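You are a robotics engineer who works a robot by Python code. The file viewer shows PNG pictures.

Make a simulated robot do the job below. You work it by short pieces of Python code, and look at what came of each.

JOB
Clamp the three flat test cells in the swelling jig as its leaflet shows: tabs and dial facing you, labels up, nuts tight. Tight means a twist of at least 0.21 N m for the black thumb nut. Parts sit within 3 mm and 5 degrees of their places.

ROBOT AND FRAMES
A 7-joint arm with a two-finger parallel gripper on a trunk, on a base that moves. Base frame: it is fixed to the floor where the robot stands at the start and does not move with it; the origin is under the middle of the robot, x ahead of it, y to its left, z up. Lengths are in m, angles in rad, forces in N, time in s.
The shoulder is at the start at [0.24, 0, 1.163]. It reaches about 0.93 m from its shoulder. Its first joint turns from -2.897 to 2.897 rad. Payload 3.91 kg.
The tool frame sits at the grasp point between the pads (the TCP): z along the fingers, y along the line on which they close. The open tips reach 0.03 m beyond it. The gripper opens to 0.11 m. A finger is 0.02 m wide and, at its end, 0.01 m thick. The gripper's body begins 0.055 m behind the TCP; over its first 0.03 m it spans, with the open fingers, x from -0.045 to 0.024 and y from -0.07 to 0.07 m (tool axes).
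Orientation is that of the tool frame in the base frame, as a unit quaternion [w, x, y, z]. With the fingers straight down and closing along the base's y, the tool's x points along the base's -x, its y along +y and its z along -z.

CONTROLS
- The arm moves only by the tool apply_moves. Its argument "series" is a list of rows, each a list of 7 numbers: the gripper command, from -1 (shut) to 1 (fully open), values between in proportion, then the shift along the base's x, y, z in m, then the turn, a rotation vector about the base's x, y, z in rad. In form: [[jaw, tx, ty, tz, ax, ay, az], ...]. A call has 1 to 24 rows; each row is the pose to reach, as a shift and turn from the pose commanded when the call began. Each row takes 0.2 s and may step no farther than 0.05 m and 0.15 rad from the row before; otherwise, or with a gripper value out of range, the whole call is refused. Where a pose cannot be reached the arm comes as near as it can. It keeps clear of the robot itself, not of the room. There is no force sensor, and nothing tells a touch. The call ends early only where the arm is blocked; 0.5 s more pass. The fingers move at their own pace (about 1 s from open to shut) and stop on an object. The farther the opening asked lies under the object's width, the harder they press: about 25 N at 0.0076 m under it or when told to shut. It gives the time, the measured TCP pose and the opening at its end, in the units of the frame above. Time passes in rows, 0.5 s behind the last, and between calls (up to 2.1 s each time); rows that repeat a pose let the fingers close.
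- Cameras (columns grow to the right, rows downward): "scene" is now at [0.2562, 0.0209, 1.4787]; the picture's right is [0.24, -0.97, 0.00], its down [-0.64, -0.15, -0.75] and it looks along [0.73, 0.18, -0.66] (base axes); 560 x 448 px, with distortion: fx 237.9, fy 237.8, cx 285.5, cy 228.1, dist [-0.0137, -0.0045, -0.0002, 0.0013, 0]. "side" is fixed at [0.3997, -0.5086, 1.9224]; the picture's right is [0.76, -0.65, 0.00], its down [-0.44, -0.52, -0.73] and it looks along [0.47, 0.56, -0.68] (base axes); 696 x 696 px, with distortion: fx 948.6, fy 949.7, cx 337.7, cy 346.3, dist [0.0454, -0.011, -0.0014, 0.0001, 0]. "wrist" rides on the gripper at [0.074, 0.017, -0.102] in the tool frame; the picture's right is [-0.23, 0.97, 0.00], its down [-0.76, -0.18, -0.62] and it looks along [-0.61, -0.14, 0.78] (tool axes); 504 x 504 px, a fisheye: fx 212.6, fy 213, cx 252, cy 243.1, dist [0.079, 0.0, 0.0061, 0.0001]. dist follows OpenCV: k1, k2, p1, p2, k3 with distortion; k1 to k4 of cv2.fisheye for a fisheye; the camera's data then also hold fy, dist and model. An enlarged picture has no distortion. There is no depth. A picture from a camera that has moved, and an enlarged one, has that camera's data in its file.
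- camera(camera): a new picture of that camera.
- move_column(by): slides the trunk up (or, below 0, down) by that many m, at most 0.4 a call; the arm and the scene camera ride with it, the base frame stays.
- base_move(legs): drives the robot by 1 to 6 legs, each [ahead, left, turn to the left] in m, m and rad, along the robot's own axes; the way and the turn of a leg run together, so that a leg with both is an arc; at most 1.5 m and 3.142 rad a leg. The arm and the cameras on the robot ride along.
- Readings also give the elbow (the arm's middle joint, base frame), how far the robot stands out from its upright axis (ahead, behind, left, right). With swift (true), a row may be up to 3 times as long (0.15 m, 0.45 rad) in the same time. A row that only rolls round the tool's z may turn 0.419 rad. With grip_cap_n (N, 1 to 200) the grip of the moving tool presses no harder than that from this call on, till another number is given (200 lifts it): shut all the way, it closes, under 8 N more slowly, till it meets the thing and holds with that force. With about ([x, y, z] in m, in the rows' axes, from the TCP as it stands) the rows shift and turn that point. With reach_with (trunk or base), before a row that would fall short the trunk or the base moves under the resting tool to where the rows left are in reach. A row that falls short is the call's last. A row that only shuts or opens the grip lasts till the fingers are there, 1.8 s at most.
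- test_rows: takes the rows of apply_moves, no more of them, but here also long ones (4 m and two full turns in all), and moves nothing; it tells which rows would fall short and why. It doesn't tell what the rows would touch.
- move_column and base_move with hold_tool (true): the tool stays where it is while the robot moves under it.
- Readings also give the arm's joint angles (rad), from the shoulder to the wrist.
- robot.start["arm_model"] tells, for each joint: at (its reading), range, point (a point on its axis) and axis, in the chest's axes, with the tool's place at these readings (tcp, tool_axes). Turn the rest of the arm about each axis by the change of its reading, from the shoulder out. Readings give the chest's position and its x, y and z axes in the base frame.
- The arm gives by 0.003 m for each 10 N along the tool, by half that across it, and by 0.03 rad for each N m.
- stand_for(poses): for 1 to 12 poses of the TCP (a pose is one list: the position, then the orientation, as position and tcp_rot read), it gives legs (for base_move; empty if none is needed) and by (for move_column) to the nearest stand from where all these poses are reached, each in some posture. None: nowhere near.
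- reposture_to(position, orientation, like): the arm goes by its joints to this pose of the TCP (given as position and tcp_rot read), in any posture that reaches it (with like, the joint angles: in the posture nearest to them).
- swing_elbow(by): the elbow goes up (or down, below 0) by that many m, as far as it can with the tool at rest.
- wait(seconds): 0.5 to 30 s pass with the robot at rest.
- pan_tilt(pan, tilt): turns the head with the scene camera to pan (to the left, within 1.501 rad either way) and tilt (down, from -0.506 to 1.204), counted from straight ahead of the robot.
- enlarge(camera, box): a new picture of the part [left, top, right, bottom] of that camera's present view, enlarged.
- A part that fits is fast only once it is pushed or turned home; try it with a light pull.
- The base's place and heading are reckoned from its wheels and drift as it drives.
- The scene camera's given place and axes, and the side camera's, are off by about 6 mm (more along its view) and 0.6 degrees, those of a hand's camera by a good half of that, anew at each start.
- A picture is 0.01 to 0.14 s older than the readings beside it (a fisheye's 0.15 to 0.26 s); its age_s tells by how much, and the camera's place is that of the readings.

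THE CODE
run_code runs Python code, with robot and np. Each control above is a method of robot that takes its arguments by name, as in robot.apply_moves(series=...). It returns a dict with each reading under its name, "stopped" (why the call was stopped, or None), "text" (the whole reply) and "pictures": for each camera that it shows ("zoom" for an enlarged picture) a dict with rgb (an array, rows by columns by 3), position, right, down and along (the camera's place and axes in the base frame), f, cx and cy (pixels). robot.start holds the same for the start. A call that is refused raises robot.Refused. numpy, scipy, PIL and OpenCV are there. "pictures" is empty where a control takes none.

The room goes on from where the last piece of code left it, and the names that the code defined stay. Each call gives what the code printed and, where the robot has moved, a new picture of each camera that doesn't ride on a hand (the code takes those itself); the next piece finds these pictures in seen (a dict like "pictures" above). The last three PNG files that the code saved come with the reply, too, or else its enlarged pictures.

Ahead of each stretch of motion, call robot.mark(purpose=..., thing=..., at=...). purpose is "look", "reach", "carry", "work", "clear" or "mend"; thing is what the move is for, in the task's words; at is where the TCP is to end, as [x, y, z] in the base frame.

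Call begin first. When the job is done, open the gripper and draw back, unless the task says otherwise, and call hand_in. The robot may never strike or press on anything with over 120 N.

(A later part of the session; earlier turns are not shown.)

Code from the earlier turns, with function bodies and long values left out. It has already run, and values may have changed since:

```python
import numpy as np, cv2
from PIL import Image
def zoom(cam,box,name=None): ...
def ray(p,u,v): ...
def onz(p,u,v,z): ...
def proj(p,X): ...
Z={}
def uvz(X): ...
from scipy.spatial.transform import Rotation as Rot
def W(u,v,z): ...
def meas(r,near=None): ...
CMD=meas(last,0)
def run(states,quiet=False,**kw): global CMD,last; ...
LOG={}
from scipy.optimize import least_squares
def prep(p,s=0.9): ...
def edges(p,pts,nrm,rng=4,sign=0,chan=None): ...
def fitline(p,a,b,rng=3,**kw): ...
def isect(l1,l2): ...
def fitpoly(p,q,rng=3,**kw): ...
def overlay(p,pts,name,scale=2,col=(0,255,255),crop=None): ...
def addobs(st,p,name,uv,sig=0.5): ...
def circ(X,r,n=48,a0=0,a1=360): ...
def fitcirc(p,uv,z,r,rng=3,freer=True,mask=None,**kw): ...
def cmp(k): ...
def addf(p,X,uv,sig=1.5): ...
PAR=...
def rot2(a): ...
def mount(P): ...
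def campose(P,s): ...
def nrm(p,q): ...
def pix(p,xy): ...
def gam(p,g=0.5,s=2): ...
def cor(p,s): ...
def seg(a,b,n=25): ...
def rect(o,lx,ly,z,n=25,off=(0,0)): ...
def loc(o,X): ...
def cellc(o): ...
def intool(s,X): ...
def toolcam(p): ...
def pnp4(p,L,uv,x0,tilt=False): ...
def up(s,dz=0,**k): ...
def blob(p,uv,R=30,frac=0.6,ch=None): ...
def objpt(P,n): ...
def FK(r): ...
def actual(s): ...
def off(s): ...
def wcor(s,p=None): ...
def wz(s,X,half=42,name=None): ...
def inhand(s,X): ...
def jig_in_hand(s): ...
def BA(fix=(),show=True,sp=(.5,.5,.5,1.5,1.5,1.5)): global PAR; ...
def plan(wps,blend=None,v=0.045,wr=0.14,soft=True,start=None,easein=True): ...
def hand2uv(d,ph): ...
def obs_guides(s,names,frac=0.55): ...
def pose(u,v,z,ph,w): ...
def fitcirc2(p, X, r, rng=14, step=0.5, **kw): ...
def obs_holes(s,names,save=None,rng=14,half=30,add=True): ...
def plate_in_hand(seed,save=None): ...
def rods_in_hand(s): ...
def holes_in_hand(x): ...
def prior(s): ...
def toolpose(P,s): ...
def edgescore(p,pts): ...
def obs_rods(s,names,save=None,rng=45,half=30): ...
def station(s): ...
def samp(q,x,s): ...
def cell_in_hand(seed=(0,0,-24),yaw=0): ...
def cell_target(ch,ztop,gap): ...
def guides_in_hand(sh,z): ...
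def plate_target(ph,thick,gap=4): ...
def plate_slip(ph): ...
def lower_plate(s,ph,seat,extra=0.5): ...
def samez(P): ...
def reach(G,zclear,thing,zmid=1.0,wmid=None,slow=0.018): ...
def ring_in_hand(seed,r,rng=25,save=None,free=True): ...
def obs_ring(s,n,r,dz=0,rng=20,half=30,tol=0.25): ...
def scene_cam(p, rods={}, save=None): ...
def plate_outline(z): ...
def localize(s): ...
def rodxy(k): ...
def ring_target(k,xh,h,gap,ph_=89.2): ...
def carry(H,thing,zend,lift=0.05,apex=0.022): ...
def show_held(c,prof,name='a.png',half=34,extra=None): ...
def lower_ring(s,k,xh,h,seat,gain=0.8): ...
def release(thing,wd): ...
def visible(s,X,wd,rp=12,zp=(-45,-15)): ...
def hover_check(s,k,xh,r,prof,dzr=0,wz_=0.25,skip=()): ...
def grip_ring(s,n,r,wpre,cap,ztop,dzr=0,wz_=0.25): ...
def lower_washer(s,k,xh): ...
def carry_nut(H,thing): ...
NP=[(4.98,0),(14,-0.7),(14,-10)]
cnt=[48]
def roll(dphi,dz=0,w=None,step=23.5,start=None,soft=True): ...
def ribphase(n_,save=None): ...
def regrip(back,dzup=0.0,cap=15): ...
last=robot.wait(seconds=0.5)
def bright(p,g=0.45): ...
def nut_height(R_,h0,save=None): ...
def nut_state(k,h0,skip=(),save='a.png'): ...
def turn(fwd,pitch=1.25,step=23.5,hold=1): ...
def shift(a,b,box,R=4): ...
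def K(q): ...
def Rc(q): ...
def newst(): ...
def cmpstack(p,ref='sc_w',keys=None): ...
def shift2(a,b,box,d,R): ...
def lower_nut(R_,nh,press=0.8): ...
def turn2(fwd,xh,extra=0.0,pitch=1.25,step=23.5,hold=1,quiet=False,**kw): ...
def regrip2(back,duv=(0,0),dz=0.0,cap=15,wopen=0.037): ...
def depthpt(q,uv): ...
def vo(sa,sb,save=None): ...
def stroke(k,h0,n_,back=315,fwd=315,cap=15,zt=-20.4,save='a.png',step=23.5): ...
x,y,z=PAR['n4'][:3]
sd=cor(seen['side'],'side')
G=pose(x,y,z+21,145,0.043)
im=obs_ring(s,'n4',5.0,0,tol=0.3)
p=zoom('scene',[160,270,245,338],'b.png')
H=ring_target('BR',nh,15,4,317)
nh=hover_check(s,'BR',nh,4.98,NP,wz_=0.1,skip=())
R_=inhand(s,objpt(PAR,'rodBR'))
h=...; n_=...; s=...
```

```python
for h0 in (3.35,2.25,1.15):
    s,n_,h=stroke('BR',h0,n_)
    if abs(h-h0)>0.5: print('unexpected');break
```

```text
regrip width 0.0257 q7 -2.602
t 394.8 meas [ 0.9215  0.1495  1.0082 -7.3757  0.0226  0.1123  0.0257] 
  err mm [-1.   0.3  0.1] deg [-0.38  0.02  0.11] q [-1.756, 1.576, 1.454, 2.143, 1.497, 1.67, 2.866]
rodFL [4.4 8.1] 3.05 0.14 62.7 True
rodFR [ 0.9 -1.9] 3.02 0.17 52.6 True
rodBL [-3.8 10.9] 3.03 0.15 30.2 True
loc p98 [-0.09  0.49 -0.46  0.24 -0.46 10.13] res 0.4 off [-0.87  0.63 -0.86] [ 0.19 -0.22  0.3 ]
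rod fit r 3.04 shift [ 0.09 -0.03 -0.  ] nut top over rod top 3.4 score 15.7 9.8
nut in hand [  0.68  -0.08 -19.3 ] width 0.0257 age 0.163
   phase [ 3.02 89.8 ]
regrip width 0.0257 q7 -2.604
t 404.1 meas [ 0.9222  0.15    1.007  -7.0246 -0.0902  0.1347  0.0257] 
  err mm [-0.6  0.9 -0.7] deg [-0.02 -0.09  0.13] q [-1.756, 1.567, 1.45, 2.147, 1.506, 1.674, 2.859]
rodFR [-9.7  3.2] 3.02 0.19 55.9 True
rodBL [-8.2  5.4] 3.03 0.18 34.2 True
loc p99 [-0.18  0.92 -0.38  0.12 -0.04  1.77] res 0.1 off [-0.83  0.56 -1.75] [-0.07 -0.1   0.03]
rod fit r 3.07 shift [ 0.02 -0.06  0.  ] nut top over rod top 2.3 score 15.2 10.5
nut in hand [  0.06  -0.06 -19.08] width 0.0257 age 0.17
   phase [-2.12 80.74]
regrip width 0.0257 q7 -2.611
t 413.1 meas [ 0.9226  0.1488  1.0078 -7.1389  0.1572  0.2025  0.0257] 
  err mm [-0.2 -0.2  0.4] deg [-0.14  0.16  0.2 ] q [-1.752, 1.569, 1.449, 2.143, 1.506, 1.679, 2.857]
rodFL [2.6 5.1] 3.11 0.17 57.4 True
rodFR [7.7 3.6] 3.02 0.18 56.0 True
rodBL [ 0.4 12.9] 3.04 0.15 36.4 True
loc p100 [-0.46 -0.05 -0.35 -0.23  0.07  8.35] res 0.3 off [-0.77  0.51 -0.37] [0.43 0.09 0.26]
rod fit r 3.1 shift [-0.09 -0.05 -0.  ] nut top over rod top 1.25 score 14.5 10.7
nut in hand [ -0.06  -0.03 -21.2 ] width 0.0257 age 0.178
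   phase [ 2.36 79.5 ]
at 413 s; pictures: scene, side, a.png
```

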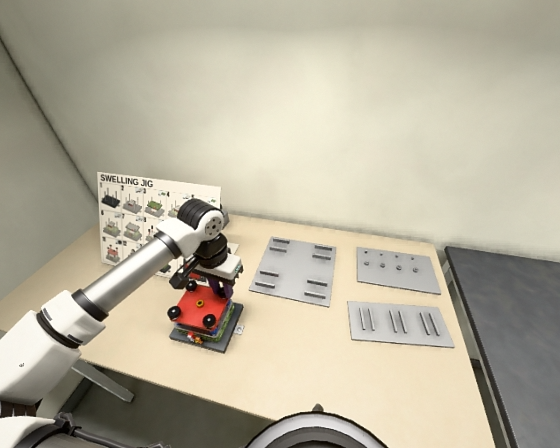

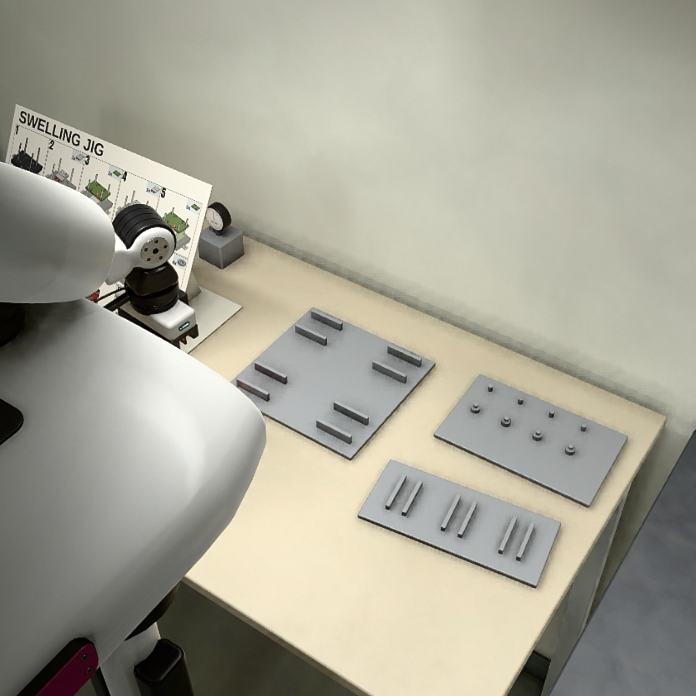

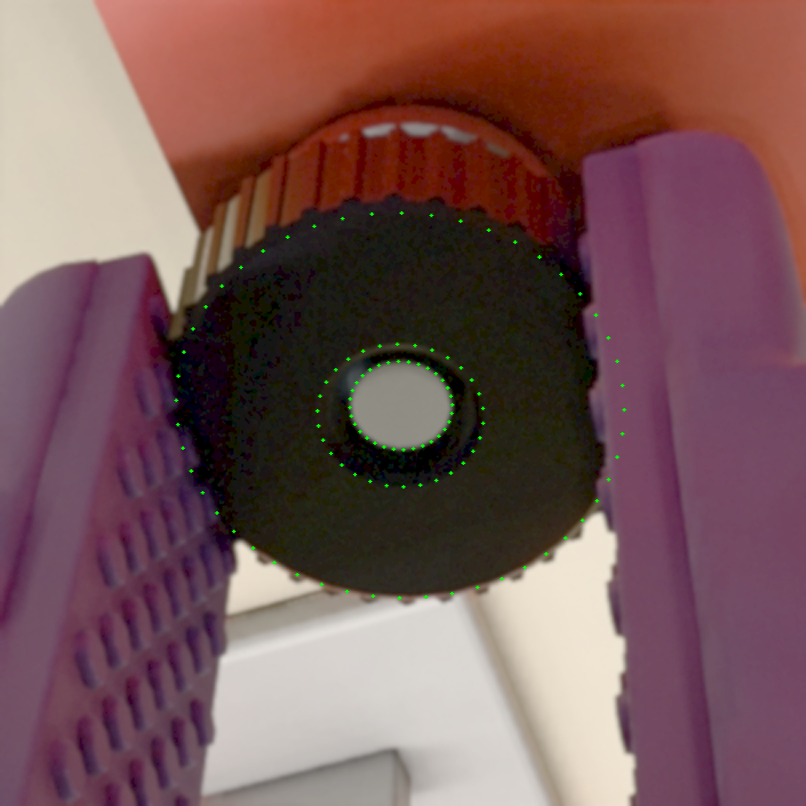

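```python
s,n_,h=stroke('BR',0.4,n_,cap=25,step=21)
```

```text
regrip width 0.0253 q7 -2.608
t 421.6 meas [ 0.9221  0.1488  1.0053 -6.796  -0.1345 -0.0904  0.0266] 
  err mm [-0.7 -0.3 -0.5] deg [ 0.2  -0.13 -0.09] q [-1.758, 1.571, 1.457, 2.147, 1.508, 1.663, 2.855]
rodFR [-2.4 -0.5] 3.01 0.23 55.1 True
rodBL [-3.4  3. ] 3.02 0.16 33.3 True
loc p101 [-0.01  0.36 -0.11  0.04 -0.02  2.66] res 0.1 off [-0.31  0.59 -1.11] [ 0.34 -0.09 -0.16]
rod fit r 3.1 shift [-0.05 -0.04  0.  ] nut top over rod top 0.4 score 15.1 11.2
nut in hand [ -0.59  -0.09 -19.74] width 0.0266 age 0.187
   phase [-4.91 79.67]
at 422 s; pictures: scene, side, a.png
```

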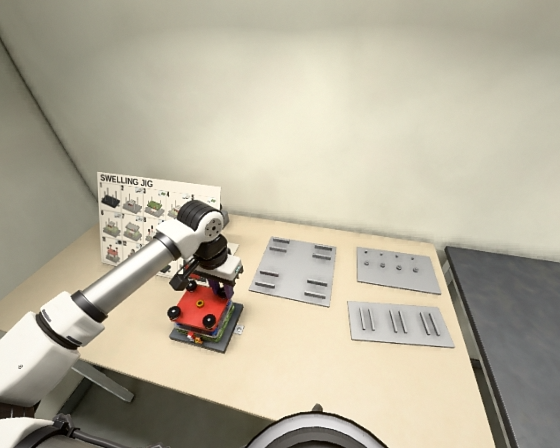

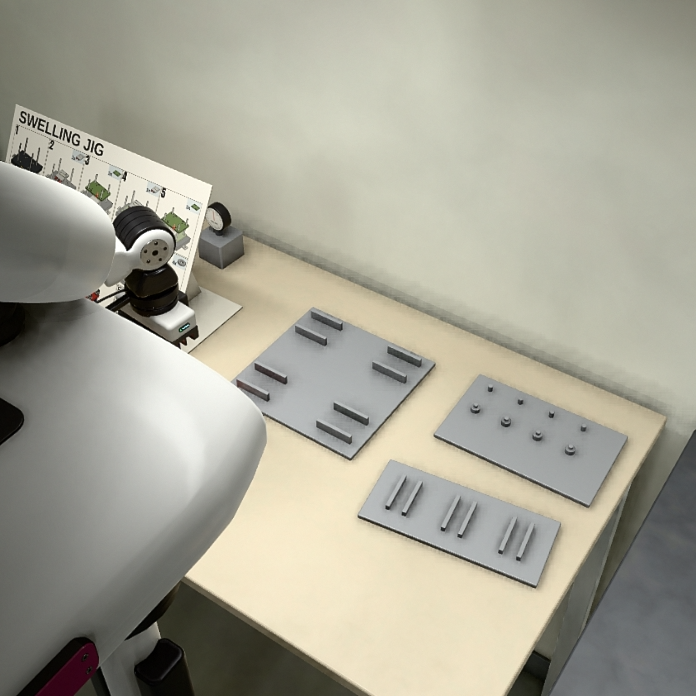

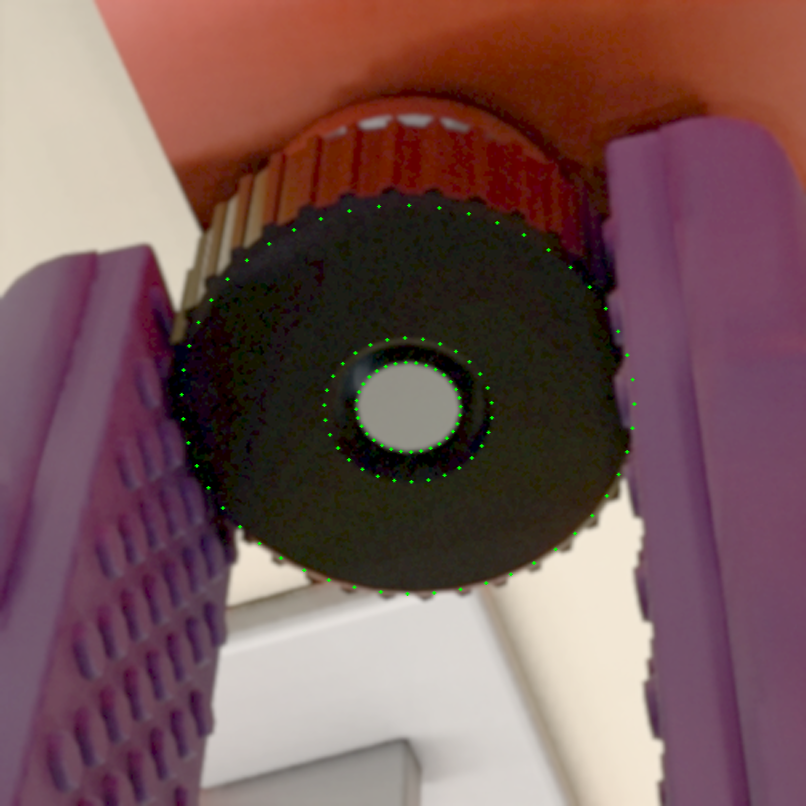

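```python
def goto_nut(G,thing,rel):
    release(rel,0.042)
    robot.mark(purpose='reach',thing=thing,at=W(*G[:3]).tolist())
    d=G[3]-CMD[3]
    st=plan([up(CMD,z=1.035,ph=CMD[3]+d*0.18),up(G,z=1.035,ph=G[3]-d*0.2),G],[0.012,0.012],wr=0.148,v=0.03);print(len(st))
    run(st)
print(LOG['p77']['cmd'])
G=np.array([0.8464,0.1500,1.0066,82.7,0,0,0.042])
goto_nut(G,'second thumb nut','fourth thumb nut')
s,n_,h=nut_state('FR',0.7,save='a.png')
ph0=ribphase(n_)[0];f0=meas(last,CMD[3])[3];print(ph0,f0)
```

```text
[ 0.8464  0.15    1.0064 82.7     0.      0.      0.    ]
13
t 425.3 meas [ 0.8457  0.1492  1.0071 82.7885 -0.0318 -0.1589  0.0415] 
  err mm [-0.7 -0.8  0.5] deg [ 0.09 -0.03 -0.16] q [-1.993, 1.632, 1.466, 2.325, 1.456, 1.604, 1.346]
rodBR [0.5 5.6] 3.03 0.11 30.2 True
loc p102 [ 0.02 -0.26 -0.42 -0.06  0.08 -1.97] res 0.1 off [-0.19  0.78 -0.85] [-0.02  0.07 -0.09]
rod fit r 3.08 shift [ 0.15 -0.14  0.  ] nut top over rod top 0.7 score 16.2 11.4
nut in hand [  0.08   0.05 -20.46] width 0.0415 age 0.177
-2.8743155639264084 82.78854782207327
at 425 s; pictures: scene, side, a.png
```

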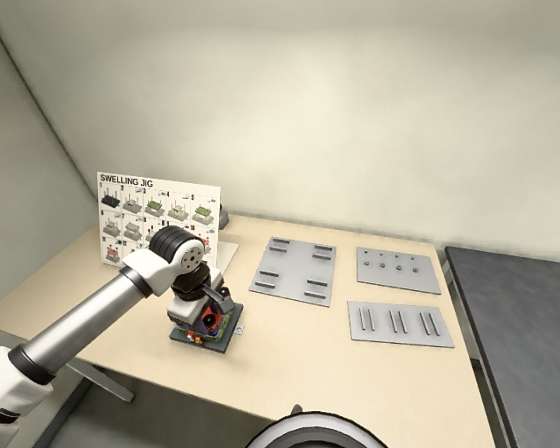

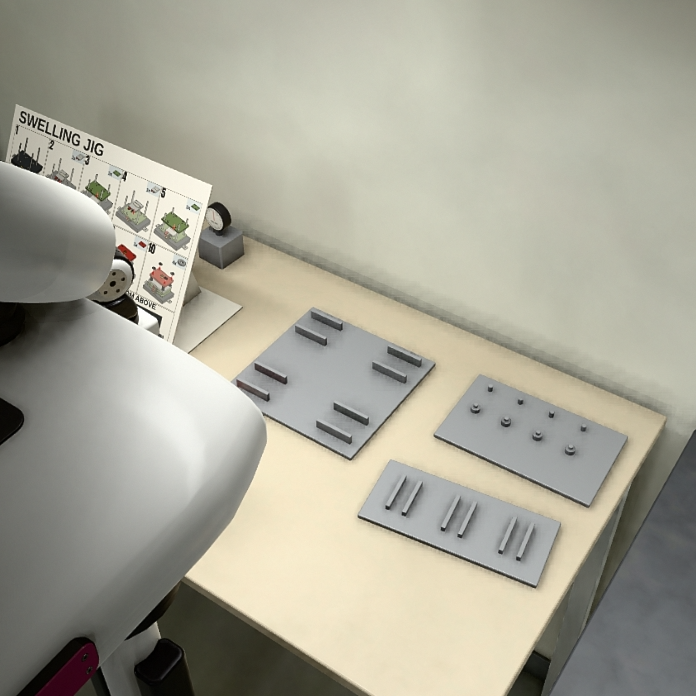

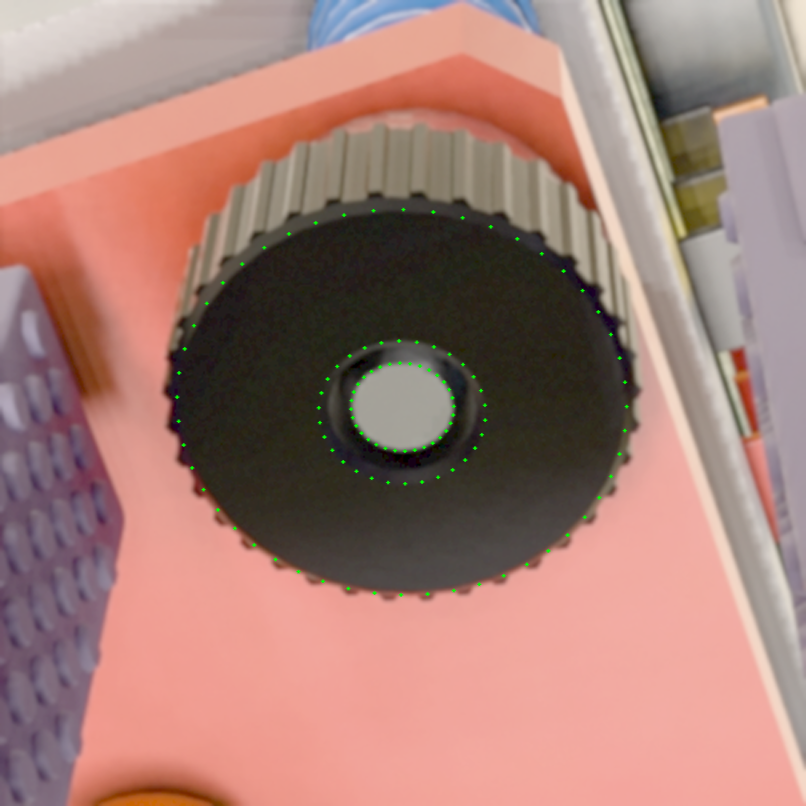

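```python
robot.mark(purpose='work',thing='second thumb nut',at=W(*CMD[:3]).tolist())
run([up(CMD,w=0.038),up(CMD,w=0)],grip_cap_n=25)
run([up(CMD,ph=CMD[3]-4),up(CMD,ph=CMD[3]-7.5),up(CMD,ph=CMD[3]-8)])
s,n_,h=nut_state('FR',0.7,save='a.png')
print(ribphase(n_)[:2],'unmoved nut would read',(ph0+f0-meas(last,CMD[3])[3]+5)%10-5)
```

```text
t 426.3 meas [ 0.8456  0.1492  1.0068 82.7885 -0.0318 -0.1589  0.025 ] 
  err mm [-0.8 -0.8  0.2] deg [ 0.09 -0.03 -0.16] q [-1.993, 1.63, 1.466, 2.327, 1.456, 1.604, 1.346]
t 427.1 meas [ 0.8457  0.1497  1.0068 75.4104  0.      0.      0.026 ] 
  err mm [-0.7 -0.3  0.2] deg [0.71 0.   0.  ] q [-1.993, 1.625, 1.464, 2.325, 1.457, 1.609, 1.475]
rodBR [-21.4 -15.2] 3.04 0.15 29.1 True
loc p103 [-1.13  1.35  0.25  0.2   0.1  12.07] res 0.2 off [-0.99  2.23 -0.05] [ 1.39 -0.09 -0.11]
rod fit r 3.11 shift [ 1.4   0.74 -0.  ] nut top over rod top 0.75 score 16.3 10.3
nut in hand [  0.16  -0.18 -21.21] width 0.026 age 0.188
(2.59722388938161, 61.17532602315379) unmoved nut would read 4.503838703357431
at 427 s; pictures: scene, side, a.png
```

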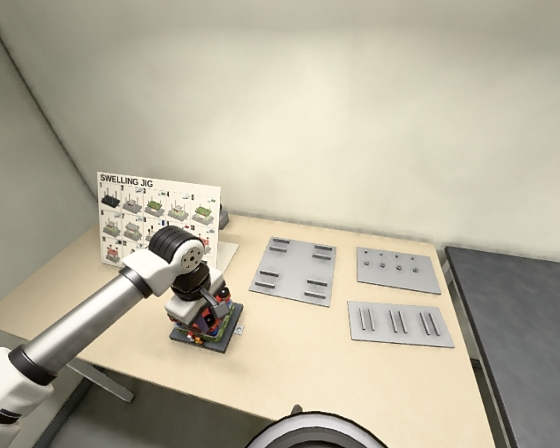

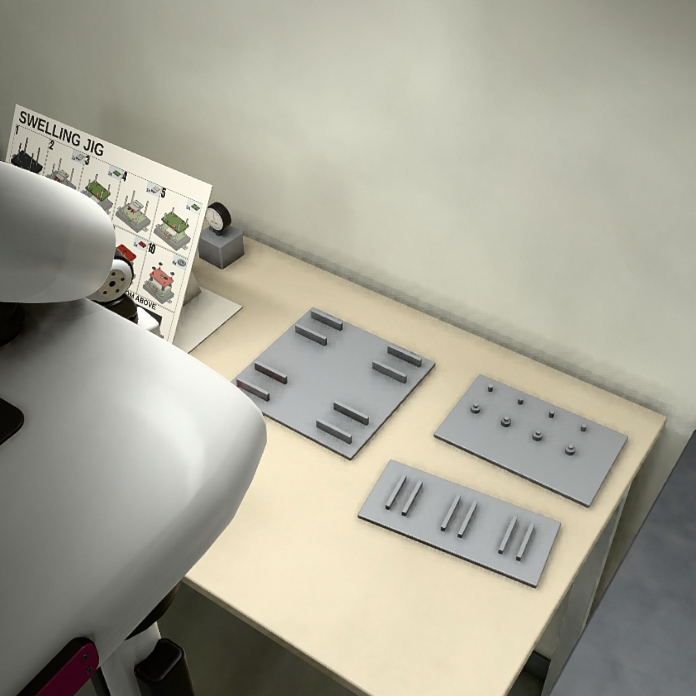

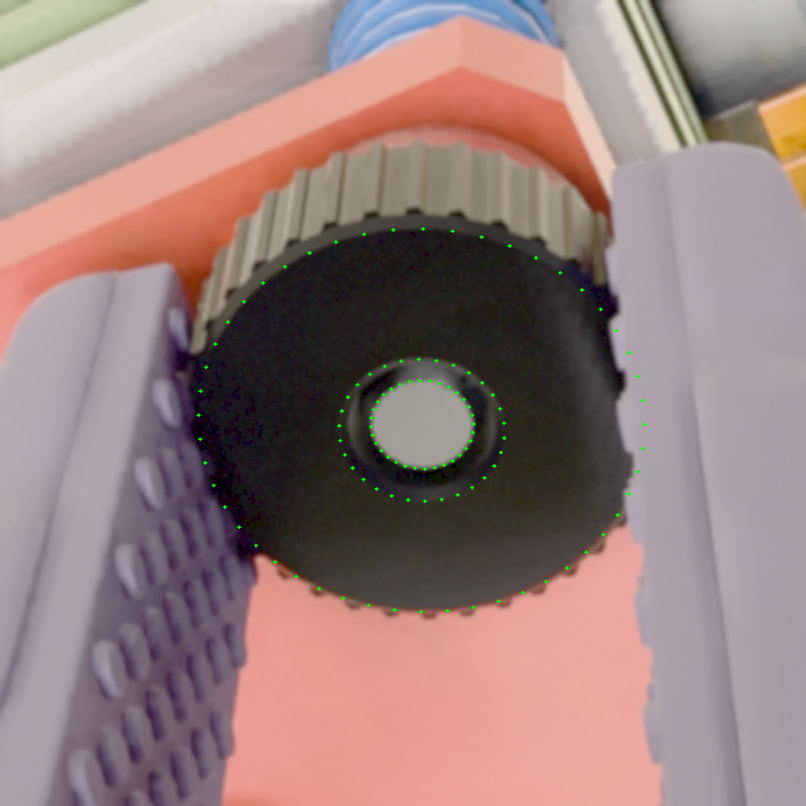

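```python
G=np.array([0.9241,0.2388,1.0066,133.5,0,0,0.042])
goto_nut(G,'first thumb nut','second thumb nut')
s,n_,h=nut_state('BL',0.1,save='a.png')
ph0=ribphase(n_)[0];f0=meas(last,CMD[3])[3];print(ph0,f0)
```

```text
10
t 430.2 meas [  0.9221   0.2388   1.0049 133.3861   0.1374  -0.2163   0.0422] 
  err mm [-2.  -0.  -1.7] deg [-0.11  0.14 -0.22] q [-1.81, 1.686, 1.543, 1.934, 1.456, 1.553, 0.674]
rodFR [-7.4 -0.1] 3.0 0.14 31.3 True
rodBR [-3.4  6.9] 3.0 0.14 59.4 True
loc p104 [ 0.53 -0.1   1.23 -0.41  0.22 -0.34] res 0.3 off [-0.59  0.92 -0.61] [-0.06  0.12 -0.17]
rod fit r 3.11 shift [ 0.42 -0.3  -0.  ] nut top over rod top -0.05 score 14.8 9.8
nut in hand [  0.46  -0.05 -21.45] width 0.0422 age 0.163
-1.503632731988432 133.38613905692955
at 430 s; pictures: scene, side, a.png
```

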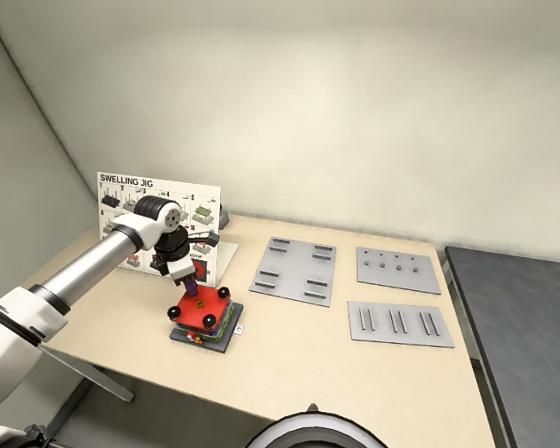

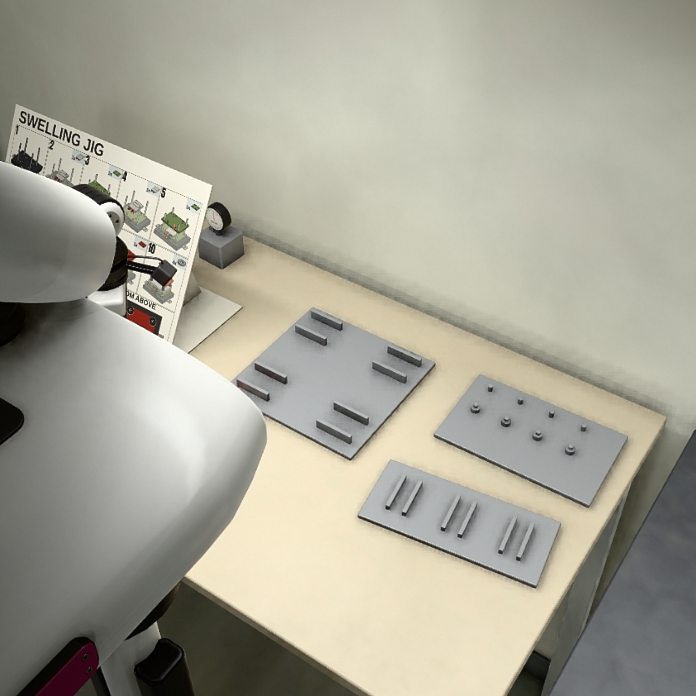

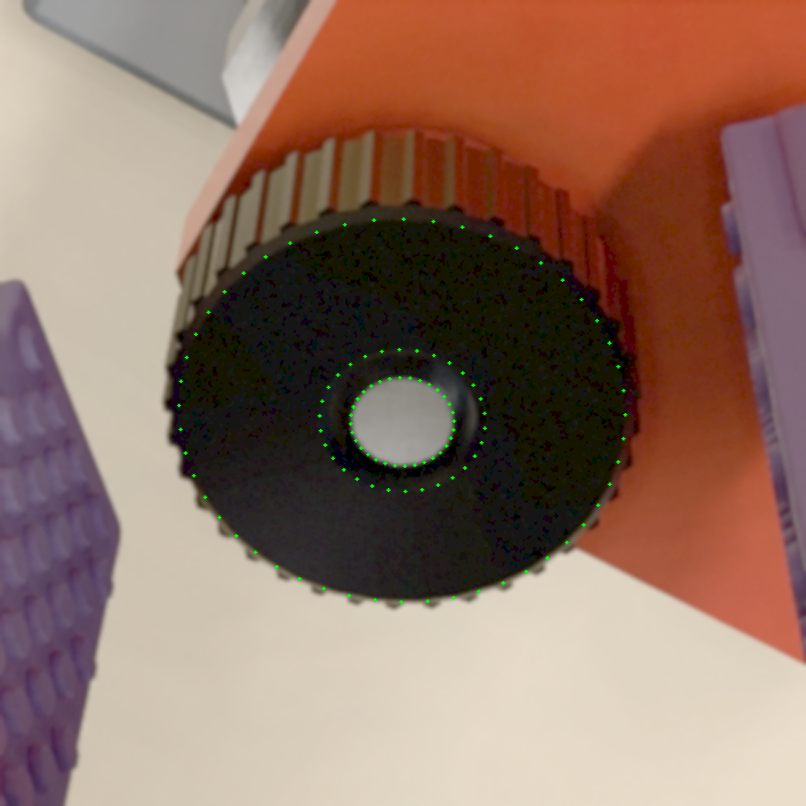

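```python
J=PAR['jig'];XB=W(J[0],J[1],J[2]-19+8)/1e3
pb=wz(s,XB,30);Z['boss_'+s]=(s,pb);Image.fromarray(pb['rgb']).resize((1008,1008),Image.BICUBIC).save('b.png')
robot.mark(purpose='work',thing='first thumb nut',at=W(*CMD[:3]).tolist())
run([up(CMD,w=0.038),up(CMD,w=0)],grip_cap_n=25)
run([up(CMD,ph=CMD[3]-4),up(CMD,ph=CMD[3]-7.6),up(CMD,ph=CMD[3]-8),up(CMD,ph=CMD[3]-8.02)])
s,n_,h=nut_state('BL',0.0,save='a.png')
print(ribphase(n_)[:2],'unmoved nut would read',(ph0+f0-meas(last,CMD[3])[3]+5)%10-5)
```

```text
t 431.4 meas [  0.9224   0.2389   1.005  133.3861   0.1374  -0.2163   0.0253] 
  err mm [-1.7  0.1 -1.6] deg [-0.11  0.14 -0.22] q [-1.81, 1.686, 1.543, 1.934, 1.456, 1.552, 0.674]
t 432.3 meas [  0.9223   0.2392   1.005  126.1714  -0.0943   0.0651   0.0261] 
  err mm [-1.8  0.4 -1.6] deg [ 0.69 -0.09  0.07] q [-1.806, 1.682, 1.541, 1.93, 1.454, 1.56, 0.801]
rodFL [-2.3 -2.4] 3.01 0.14 26.9 True
rodFR [ 1.5 -0.1] 3.04 0.16 32.8 True
rodBR [ 4.4 -5.1] 3.02 0.17 53.5 True
loc p105 [-0.38  0.36  0.12  0.73  0.21  4.93] res 0.3 off [-0.75  0.91 -1.37] [ 0.98 -0.08  0.04]
rod fit r 3.09 shift [ 0.01 -0.05 -0.  ] nut top over rod top -0.05 score 14.7 9.9
nut in hand [ -0.07  -0.04 -20.69] width 0.0261 age 0.19
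(-4.689399467564509, 83.79858419496522) unmoved nut would read -4.288869951408969
at 432 s; pictures: scene, side, b.png, a.png
```

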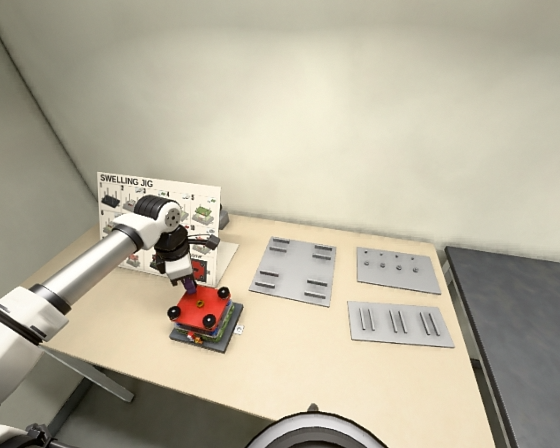

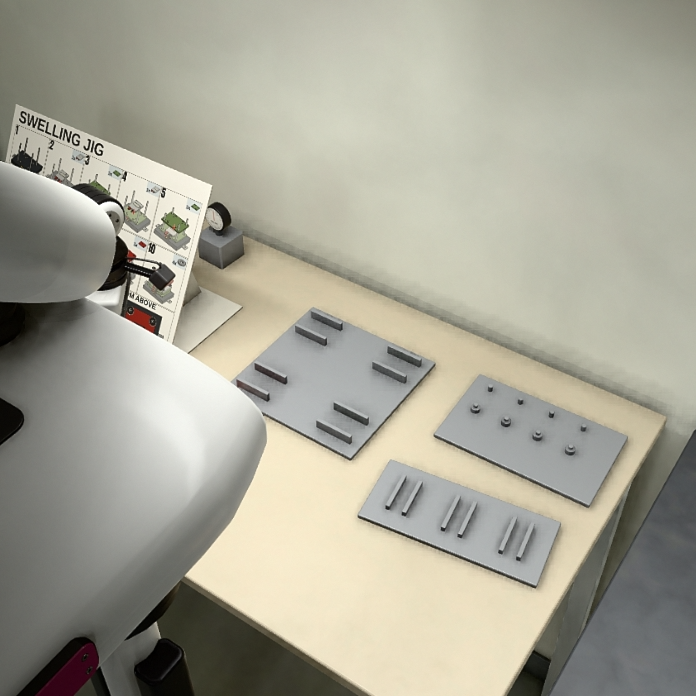

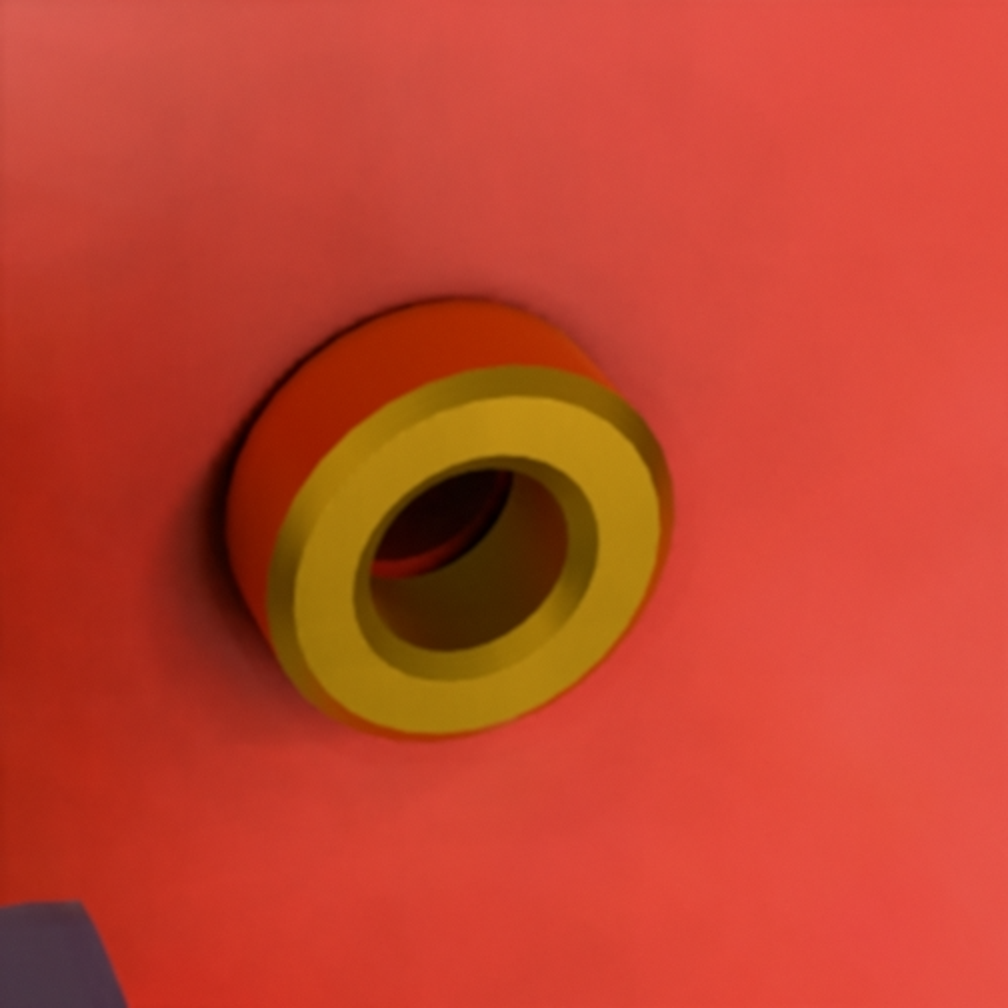

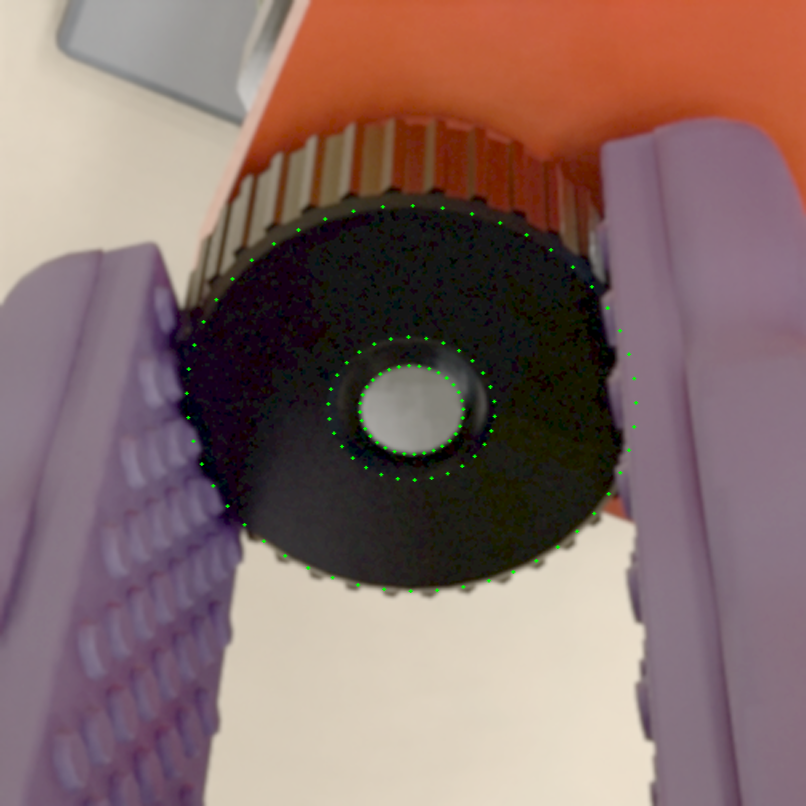

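```python
pb2=wz(s,XB,30);Z['boss_'+s]=(s,pb2)
pd=zoom('side',[165,180,281,296],None);Z['sd_dial2']=pd
Image.fromarray(pd['rgb']).resize((1392,1392),Image.BICUBIC).save('a.png')
ps=zoom('scene',[195,180,255,240],None);Z['sc_dial2']=ps;print(ps['rgb'].shape)
Image.fromarray(ps['rgb']).resize((ps['rgb'].shape[1]*2,ps['rgb'].shape[0]*2),Image.BICUBIC).save('b.png')
for key in ['boss_p104','boss_p105']:
    s_,pp=Z[key];q=cor(pp,s_)
    for zz in (-11,-10):
        X=W(J[0],J[1],J[2]+zz)/1e3
        c,rr,e,pts=fitcirc2(q,X,0.0053,30,cap=25);c2,rr2,e2,pts2=fitcirc(q,c,X[2],0.0081,4)
        print(key,zz,np.round(uvz(onz(q,*c,X[2]))*1e3,2),round(rr*1e3,2),round(e,2),np.round(uvz(onz(q,*c2,X[2]))*1e3,2),round(rr2*1e3,2),round(e2,2))
overlay(pp,np.vstack([pts,pts2]),'c.png',2)
```

```text
(445, 560, 3)
boss_p104 -11 [883.36 196.21 973.59] 5.47 0.16 [883.38 196.2  973.59] 8.14 0.13
boss_p104 -10 [883.93 196.04 974.59] 5.42 0.16 [883.94 196.03 974.59] 8.08 0.13
boss_p105 -11 [883.58 196.11 973.59] 5.46 0.05 [883.57 196.1  973.59] 8.11 0.11
boss_p105 -10 [884.08 195.91 974.59] 5.42 0.05 [884.08 195.9  974.59] 8.05 0.11
at 432 s; pictures: a.png, b.png, c.png
```

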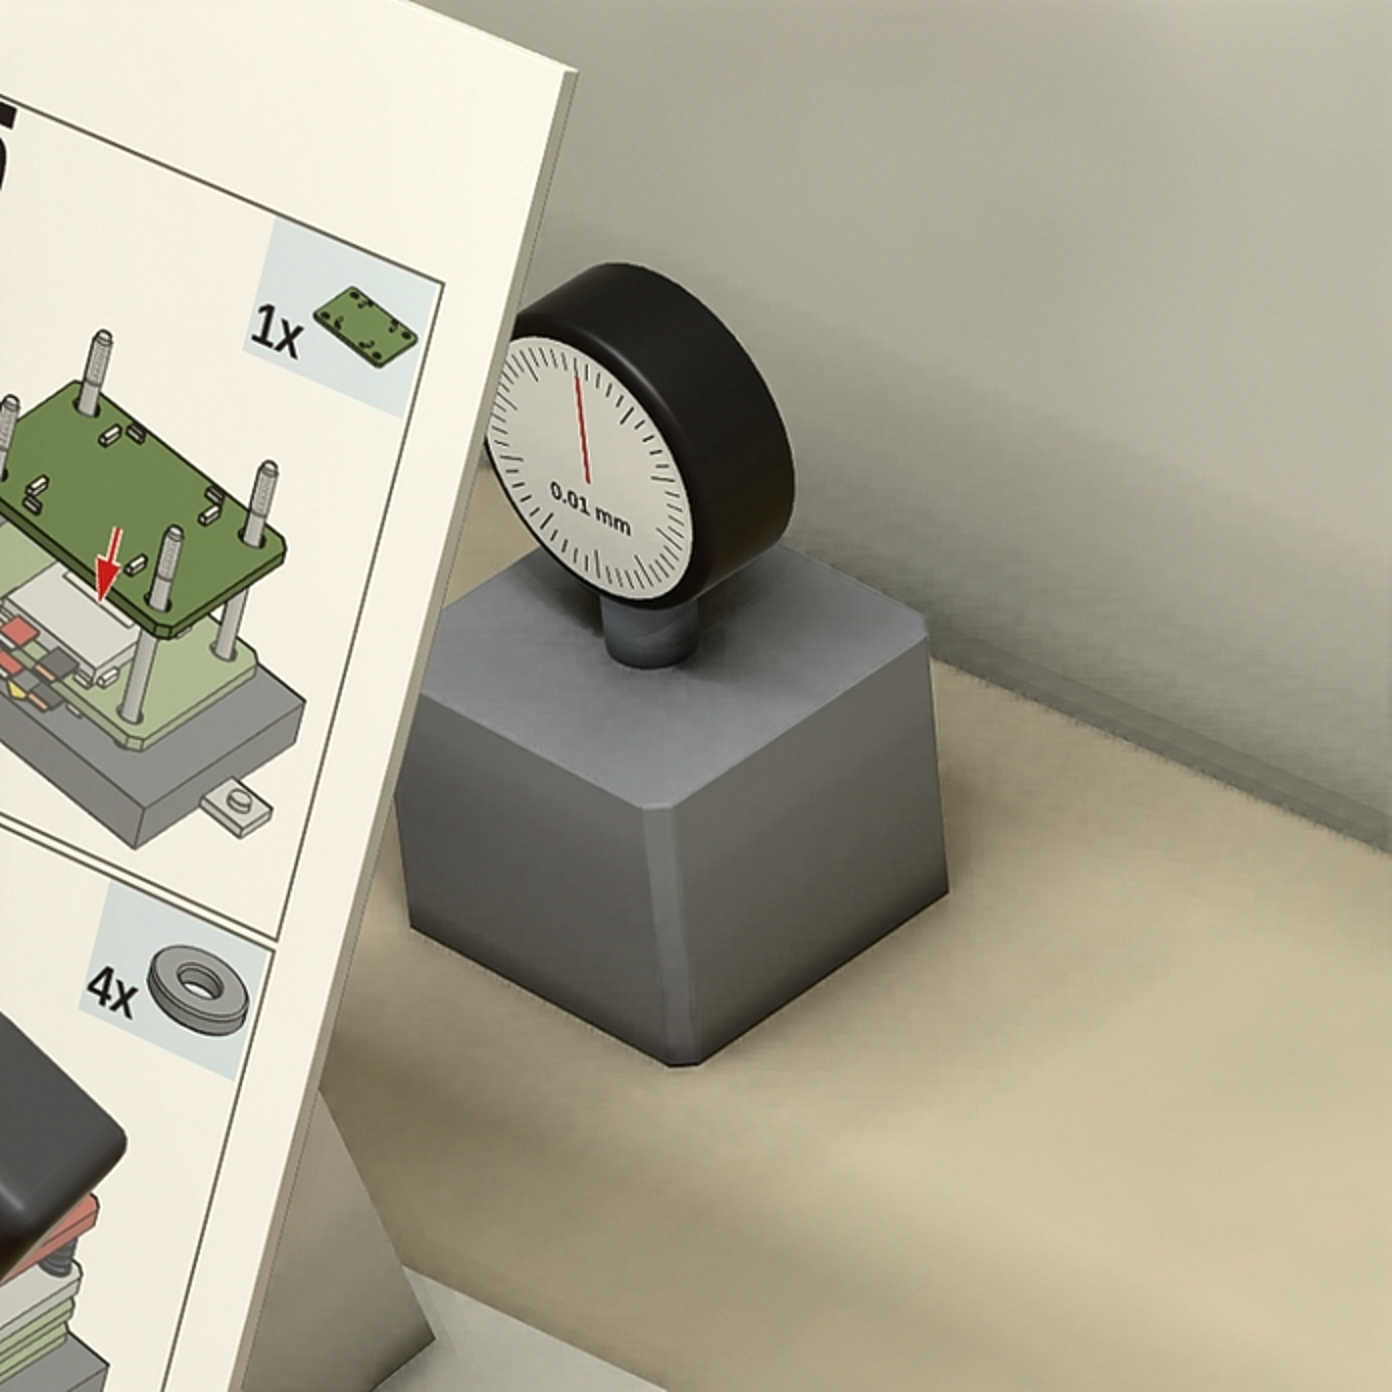

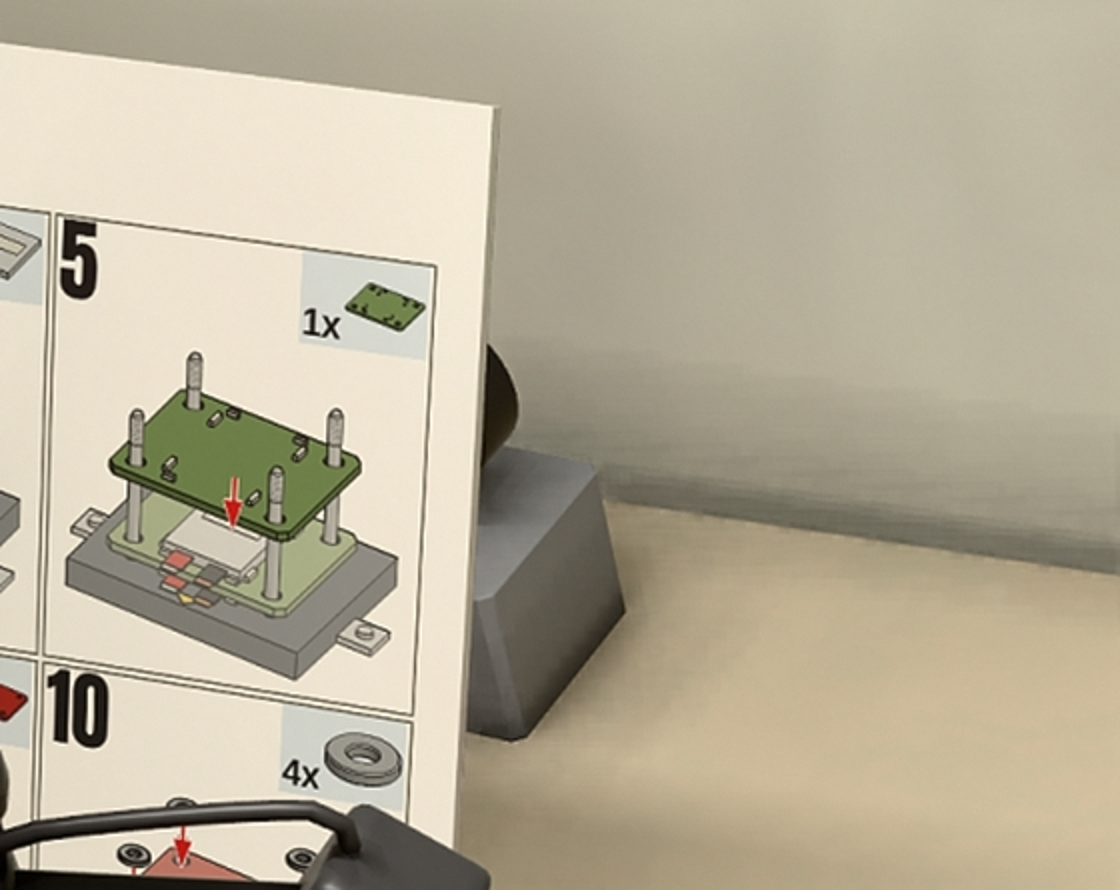

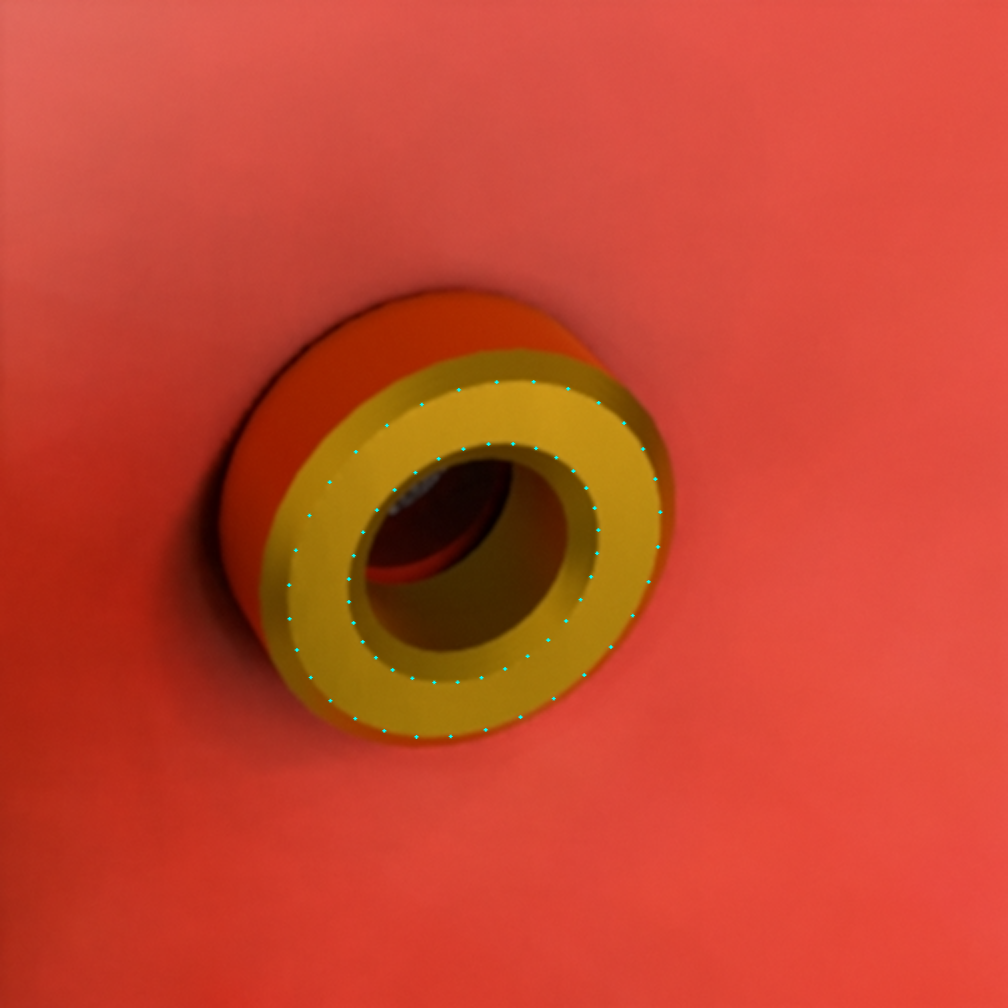

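```python
qd=cor(Z['sd_dial2'],'side');qs=scene_cam(Z['sc_dial2'])
def f2(x,y): return ((x+.5)/2-.5,(y+.5)/2-.5)
pairs={'FRtopA':((643,808),(475,599)),'FRtopB':((676,807),(495,596)),'FRbotA':((668,1066),(505,741)),'FRbotB':((699,1064),(526,738)),'BRtop':((927,633),(598,472)),'BRbot':((948,891),(625,611)),'leafTR':((567,69),(494,106)),'leafTRback':((578,72),(500,107))}
def tri2(qa,a,qb,b):
    o1,d1=ray(qa,*a);o2,d2=ray(qb,*b);t=np.linalg.lstsq(np.stack([d1,-d2],1),o2-o1,rcond=None)[0];P1=o1+t[0]*d1;P2=o2+t[1]*d2;return (P1+P2)/2,np.linalg.norm(P1-P2)
for k,(a,b) in pairs.items():
    X,e=tri2(qd,f2(*a),qs,f2(*b));print(k,np.round(uvz(X)*1e3,1),round(e*1e3,2), np.round(uvz(onz(qd,*f2(*a),0.880))*1e3,1) if 'bot' in k else '')
print('FLbot',np.round(uvz(onz(qd,*f2(411,926),0.88))*1e3,1))
for px in [(935,657),(1391,852)]: print('table edge',np.round(uvz(onz(qd,*f2(*px),0.88))*1e3,1))
for px in [(935,622),(1391,815)]: print('band top',np.round(uvz(onz(qd,*f2(*px),0.88))*1e3,1))
for px in [(610,500),(1119,574)]: print('table edge sc',np.round(uvz(onz(qs,*f2(*px),0.88))*1e3,1))
for px in [(610,480),(1119,545)]: print('band top sc',np.round(uvz(onz(qs,*f2(*px),0.88))*1e3,1))
```

```text
FRtopA [1244.6  320.3  923.3] 0.18 
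FRtopB [1246.5  315.6  923.9] 0.34 
FRbotA [1248.   323.9  871.8] 0.06 [1240.3  316.8  880. ]
FRbotB [1246.6  316.6  875.9] 0.72 [1243.2  313.3  880. ]
BRtop [1297.6  309.1  926.4] 0.49 
BRbot [1299.4  310.8  877.2] 0.15 [1296.7  308.5  880. ]
leafTR [1139.7  223.4 1142. ] 0.26 
leafTRback [1141.4  223.2 1140.8] 0.18 
FLbot [1245.4  370.1  880. ]
table edge [1342.4  346.5  880. ]
table edge [1341.3  258.8  880. ]
band top [1349.6  352.1  880. ]
band top [1348.8  264.3  880. ]
table edge sc [1341.5  332.6  880. ]
table edge sc [1339.9  182.5  880. ]
band top sc [1350.2  336.3  880. ]
band top sc [1352.2  186.2  880. ]
at 432 s; pictures: none, as the robot has not moved
```

```python
def disc(c,yaw,r,dx=0,n=48,tilt=0,roll_=0):
    a=np.linspace(0,2*np.pi,n,endpoint=False);R=Rot.from_euler('zyx',[yaw,tilt,roll_],degrees=True).as_matrix() if False else Rot.from_euler('ZYX',[yaw,tilt,roll_],degrees=True).as_matrix()
    L=np.stack([dx+0*a,r*np.cos(a),r*np.sin(a)],1)@R.T+c
    return np.array([W(*x)/1e3 for x in L])
# collar foot on the block top
Xc=uvz(onz(qd,*f2(652,640),0.924))*1e3;print('collar foot',Xc)
c0=np.array([1272.6,340.9,960.]);
o,d=ray(qd,*f2(588,469));o_=uvz(o)*1e3;d_=uvz(o+d)*1e3-o_;t=(1263.5-o_[0])/d_[0];print('face centre at u=1263.5',o_+t*d_)
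x=np.array([*(o_+t*d_)[1:],-5,20.0])
for it in range(4):
    P=proj(qd,disc([1263.5,x[0],x[1]],x[2],x[3],0,80));tg=np.roll(P,-1,0)-np.roll(P,1,0);tg/=np.linalg.norm(tg,axis=1)[:,None];nn=np.stack([tg[:,1],-tg[:,0]],1);nn*=np.sign(((P-P.mean(0))*nn).sum(1))[:,None]
    e,g=edges(qd,P,nn,5 if it<2 else 2,sign=-1);wt=(g>15)*(e[:,0]>258)
    r=least_squares(lambda y:wt*((proj(qd,disc([1263.5,y[0],y[1]],y[2],y[3],0,80))-e)*nn).sum(1),x,loss='cauchy',f_scale=0.3);x=r.x
print('face v,z,yaw,r',x,np.median(np.abs(r.fun[wt>0])))
fc=np.array([1263.5,x[0],x[1]])
overlay(qd,np.vstack([proj(qd,disc(fc,x[2],x[3])),proj(qd,disc(fc,x[2],22.5,1)),proj(qd,disc(fc,x[2],22.5,18)),proj(qd,circ(W(*Xc)/1e3,0.007,20))]),'a.png',2)
am=robot.start['arm_model'];print(am)
for k in ['p94','p83','p66','p105','p103','p90']: print(k,np.round(uvz(LOG[k]['r']['elbow']),3),LOG[k]['r']['joint angles'],LOG[k]['r']['stands out'])
```

```text
collar foot [1276.6358  344.3456  924.    ]
face centre at u=1263.5 [1263.5     341.2618  963.5713]
face v,z,yaw,r [341.5493 963.5872  -5.3696  20.9961] 0.09583852470160115
{'at': [0.11484, 1.84795, 1.17146, 1.92196, 1.16029, 1.83068, 0.99379], 'range': [[-2.86234, 2.86234], [-1.15192, 2.16421], [-2.56563, 2.56563], [0.03491, 2.56563], [-2.86234, 2.86234], [-2.00713, 2.00713], [-3.00197, 3.00197]], 'point': [[0.1, 0.0, 0.1], [0.1, 0.0, 0.0], [0.2032, -0.0119, 0.0296], [0.4365, -0.0715, 0.1117], [0.4049, -0.1794, 0.1549], [0.2759, -0.3777, 0.2178], [0.2759, -0.3777, 0.1478]], 'axis': [[0.0, 0.0, -1.0], [-0.1145, -0.9934, 0.0], [0.9555, -0.1102, 0.2736], [0.2059, -0.4152, -0.8861], [-0.5271, -0.81, 0.257], [0.8382, -0.5454, 0.0], [-0.0001, -0.0001, -1.0]], 'slides': [False, False, False, False, False, False, False], 'tcp': [0.2759, -0.3778, 0.0128], 'tool_axes': [[-1.0, -0.0001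, 0.0001], [-0.0001, 1.0, -0.0001], [-0.0001, -0.0001, -1.0]]}
p94 [ 0.968 -0.125  1.179] [-0.049, 1.621, 1.791, 1.047, 1.412, 1.405, -0.379] [0.903, 0.34, 0.34, 0.375]
p83 [ 0.967 -0.099  1.197] [-0.117, 1.663, 1.813, 1.272, 1.407, 1.367, -1.628] [0.881, 0.34, 0.34, 0.358]
p66 [ 0.953 -0.008  1.203] [-0.368, 1.696, 1.815, 1.513, 1.426, 1.335, -1.735] [0.868, 0.34, 0.34, 0.34]
p105 [0.565 0.251 1.211] [-1.806, 1.682, 1.541, 1.93, 1.454, 1.56, 0.801] [0.612, 0.34, 0.426, 0.34]
p103 [0.496 0.242 1.194] [-1.993, 1.625, 1.464, 2.325, 1.457, 1.609, 1.475] [0.536, 0.34, 0.406, 0.34]
p90 [0.488 0.239 1.181] [-2.018, 1.59, 1.468, 2.093, 1.501, 1.649, 2.857] [0.524, 0.34, 0.415, 0.34]
at 432 s; pictures: a.png
```

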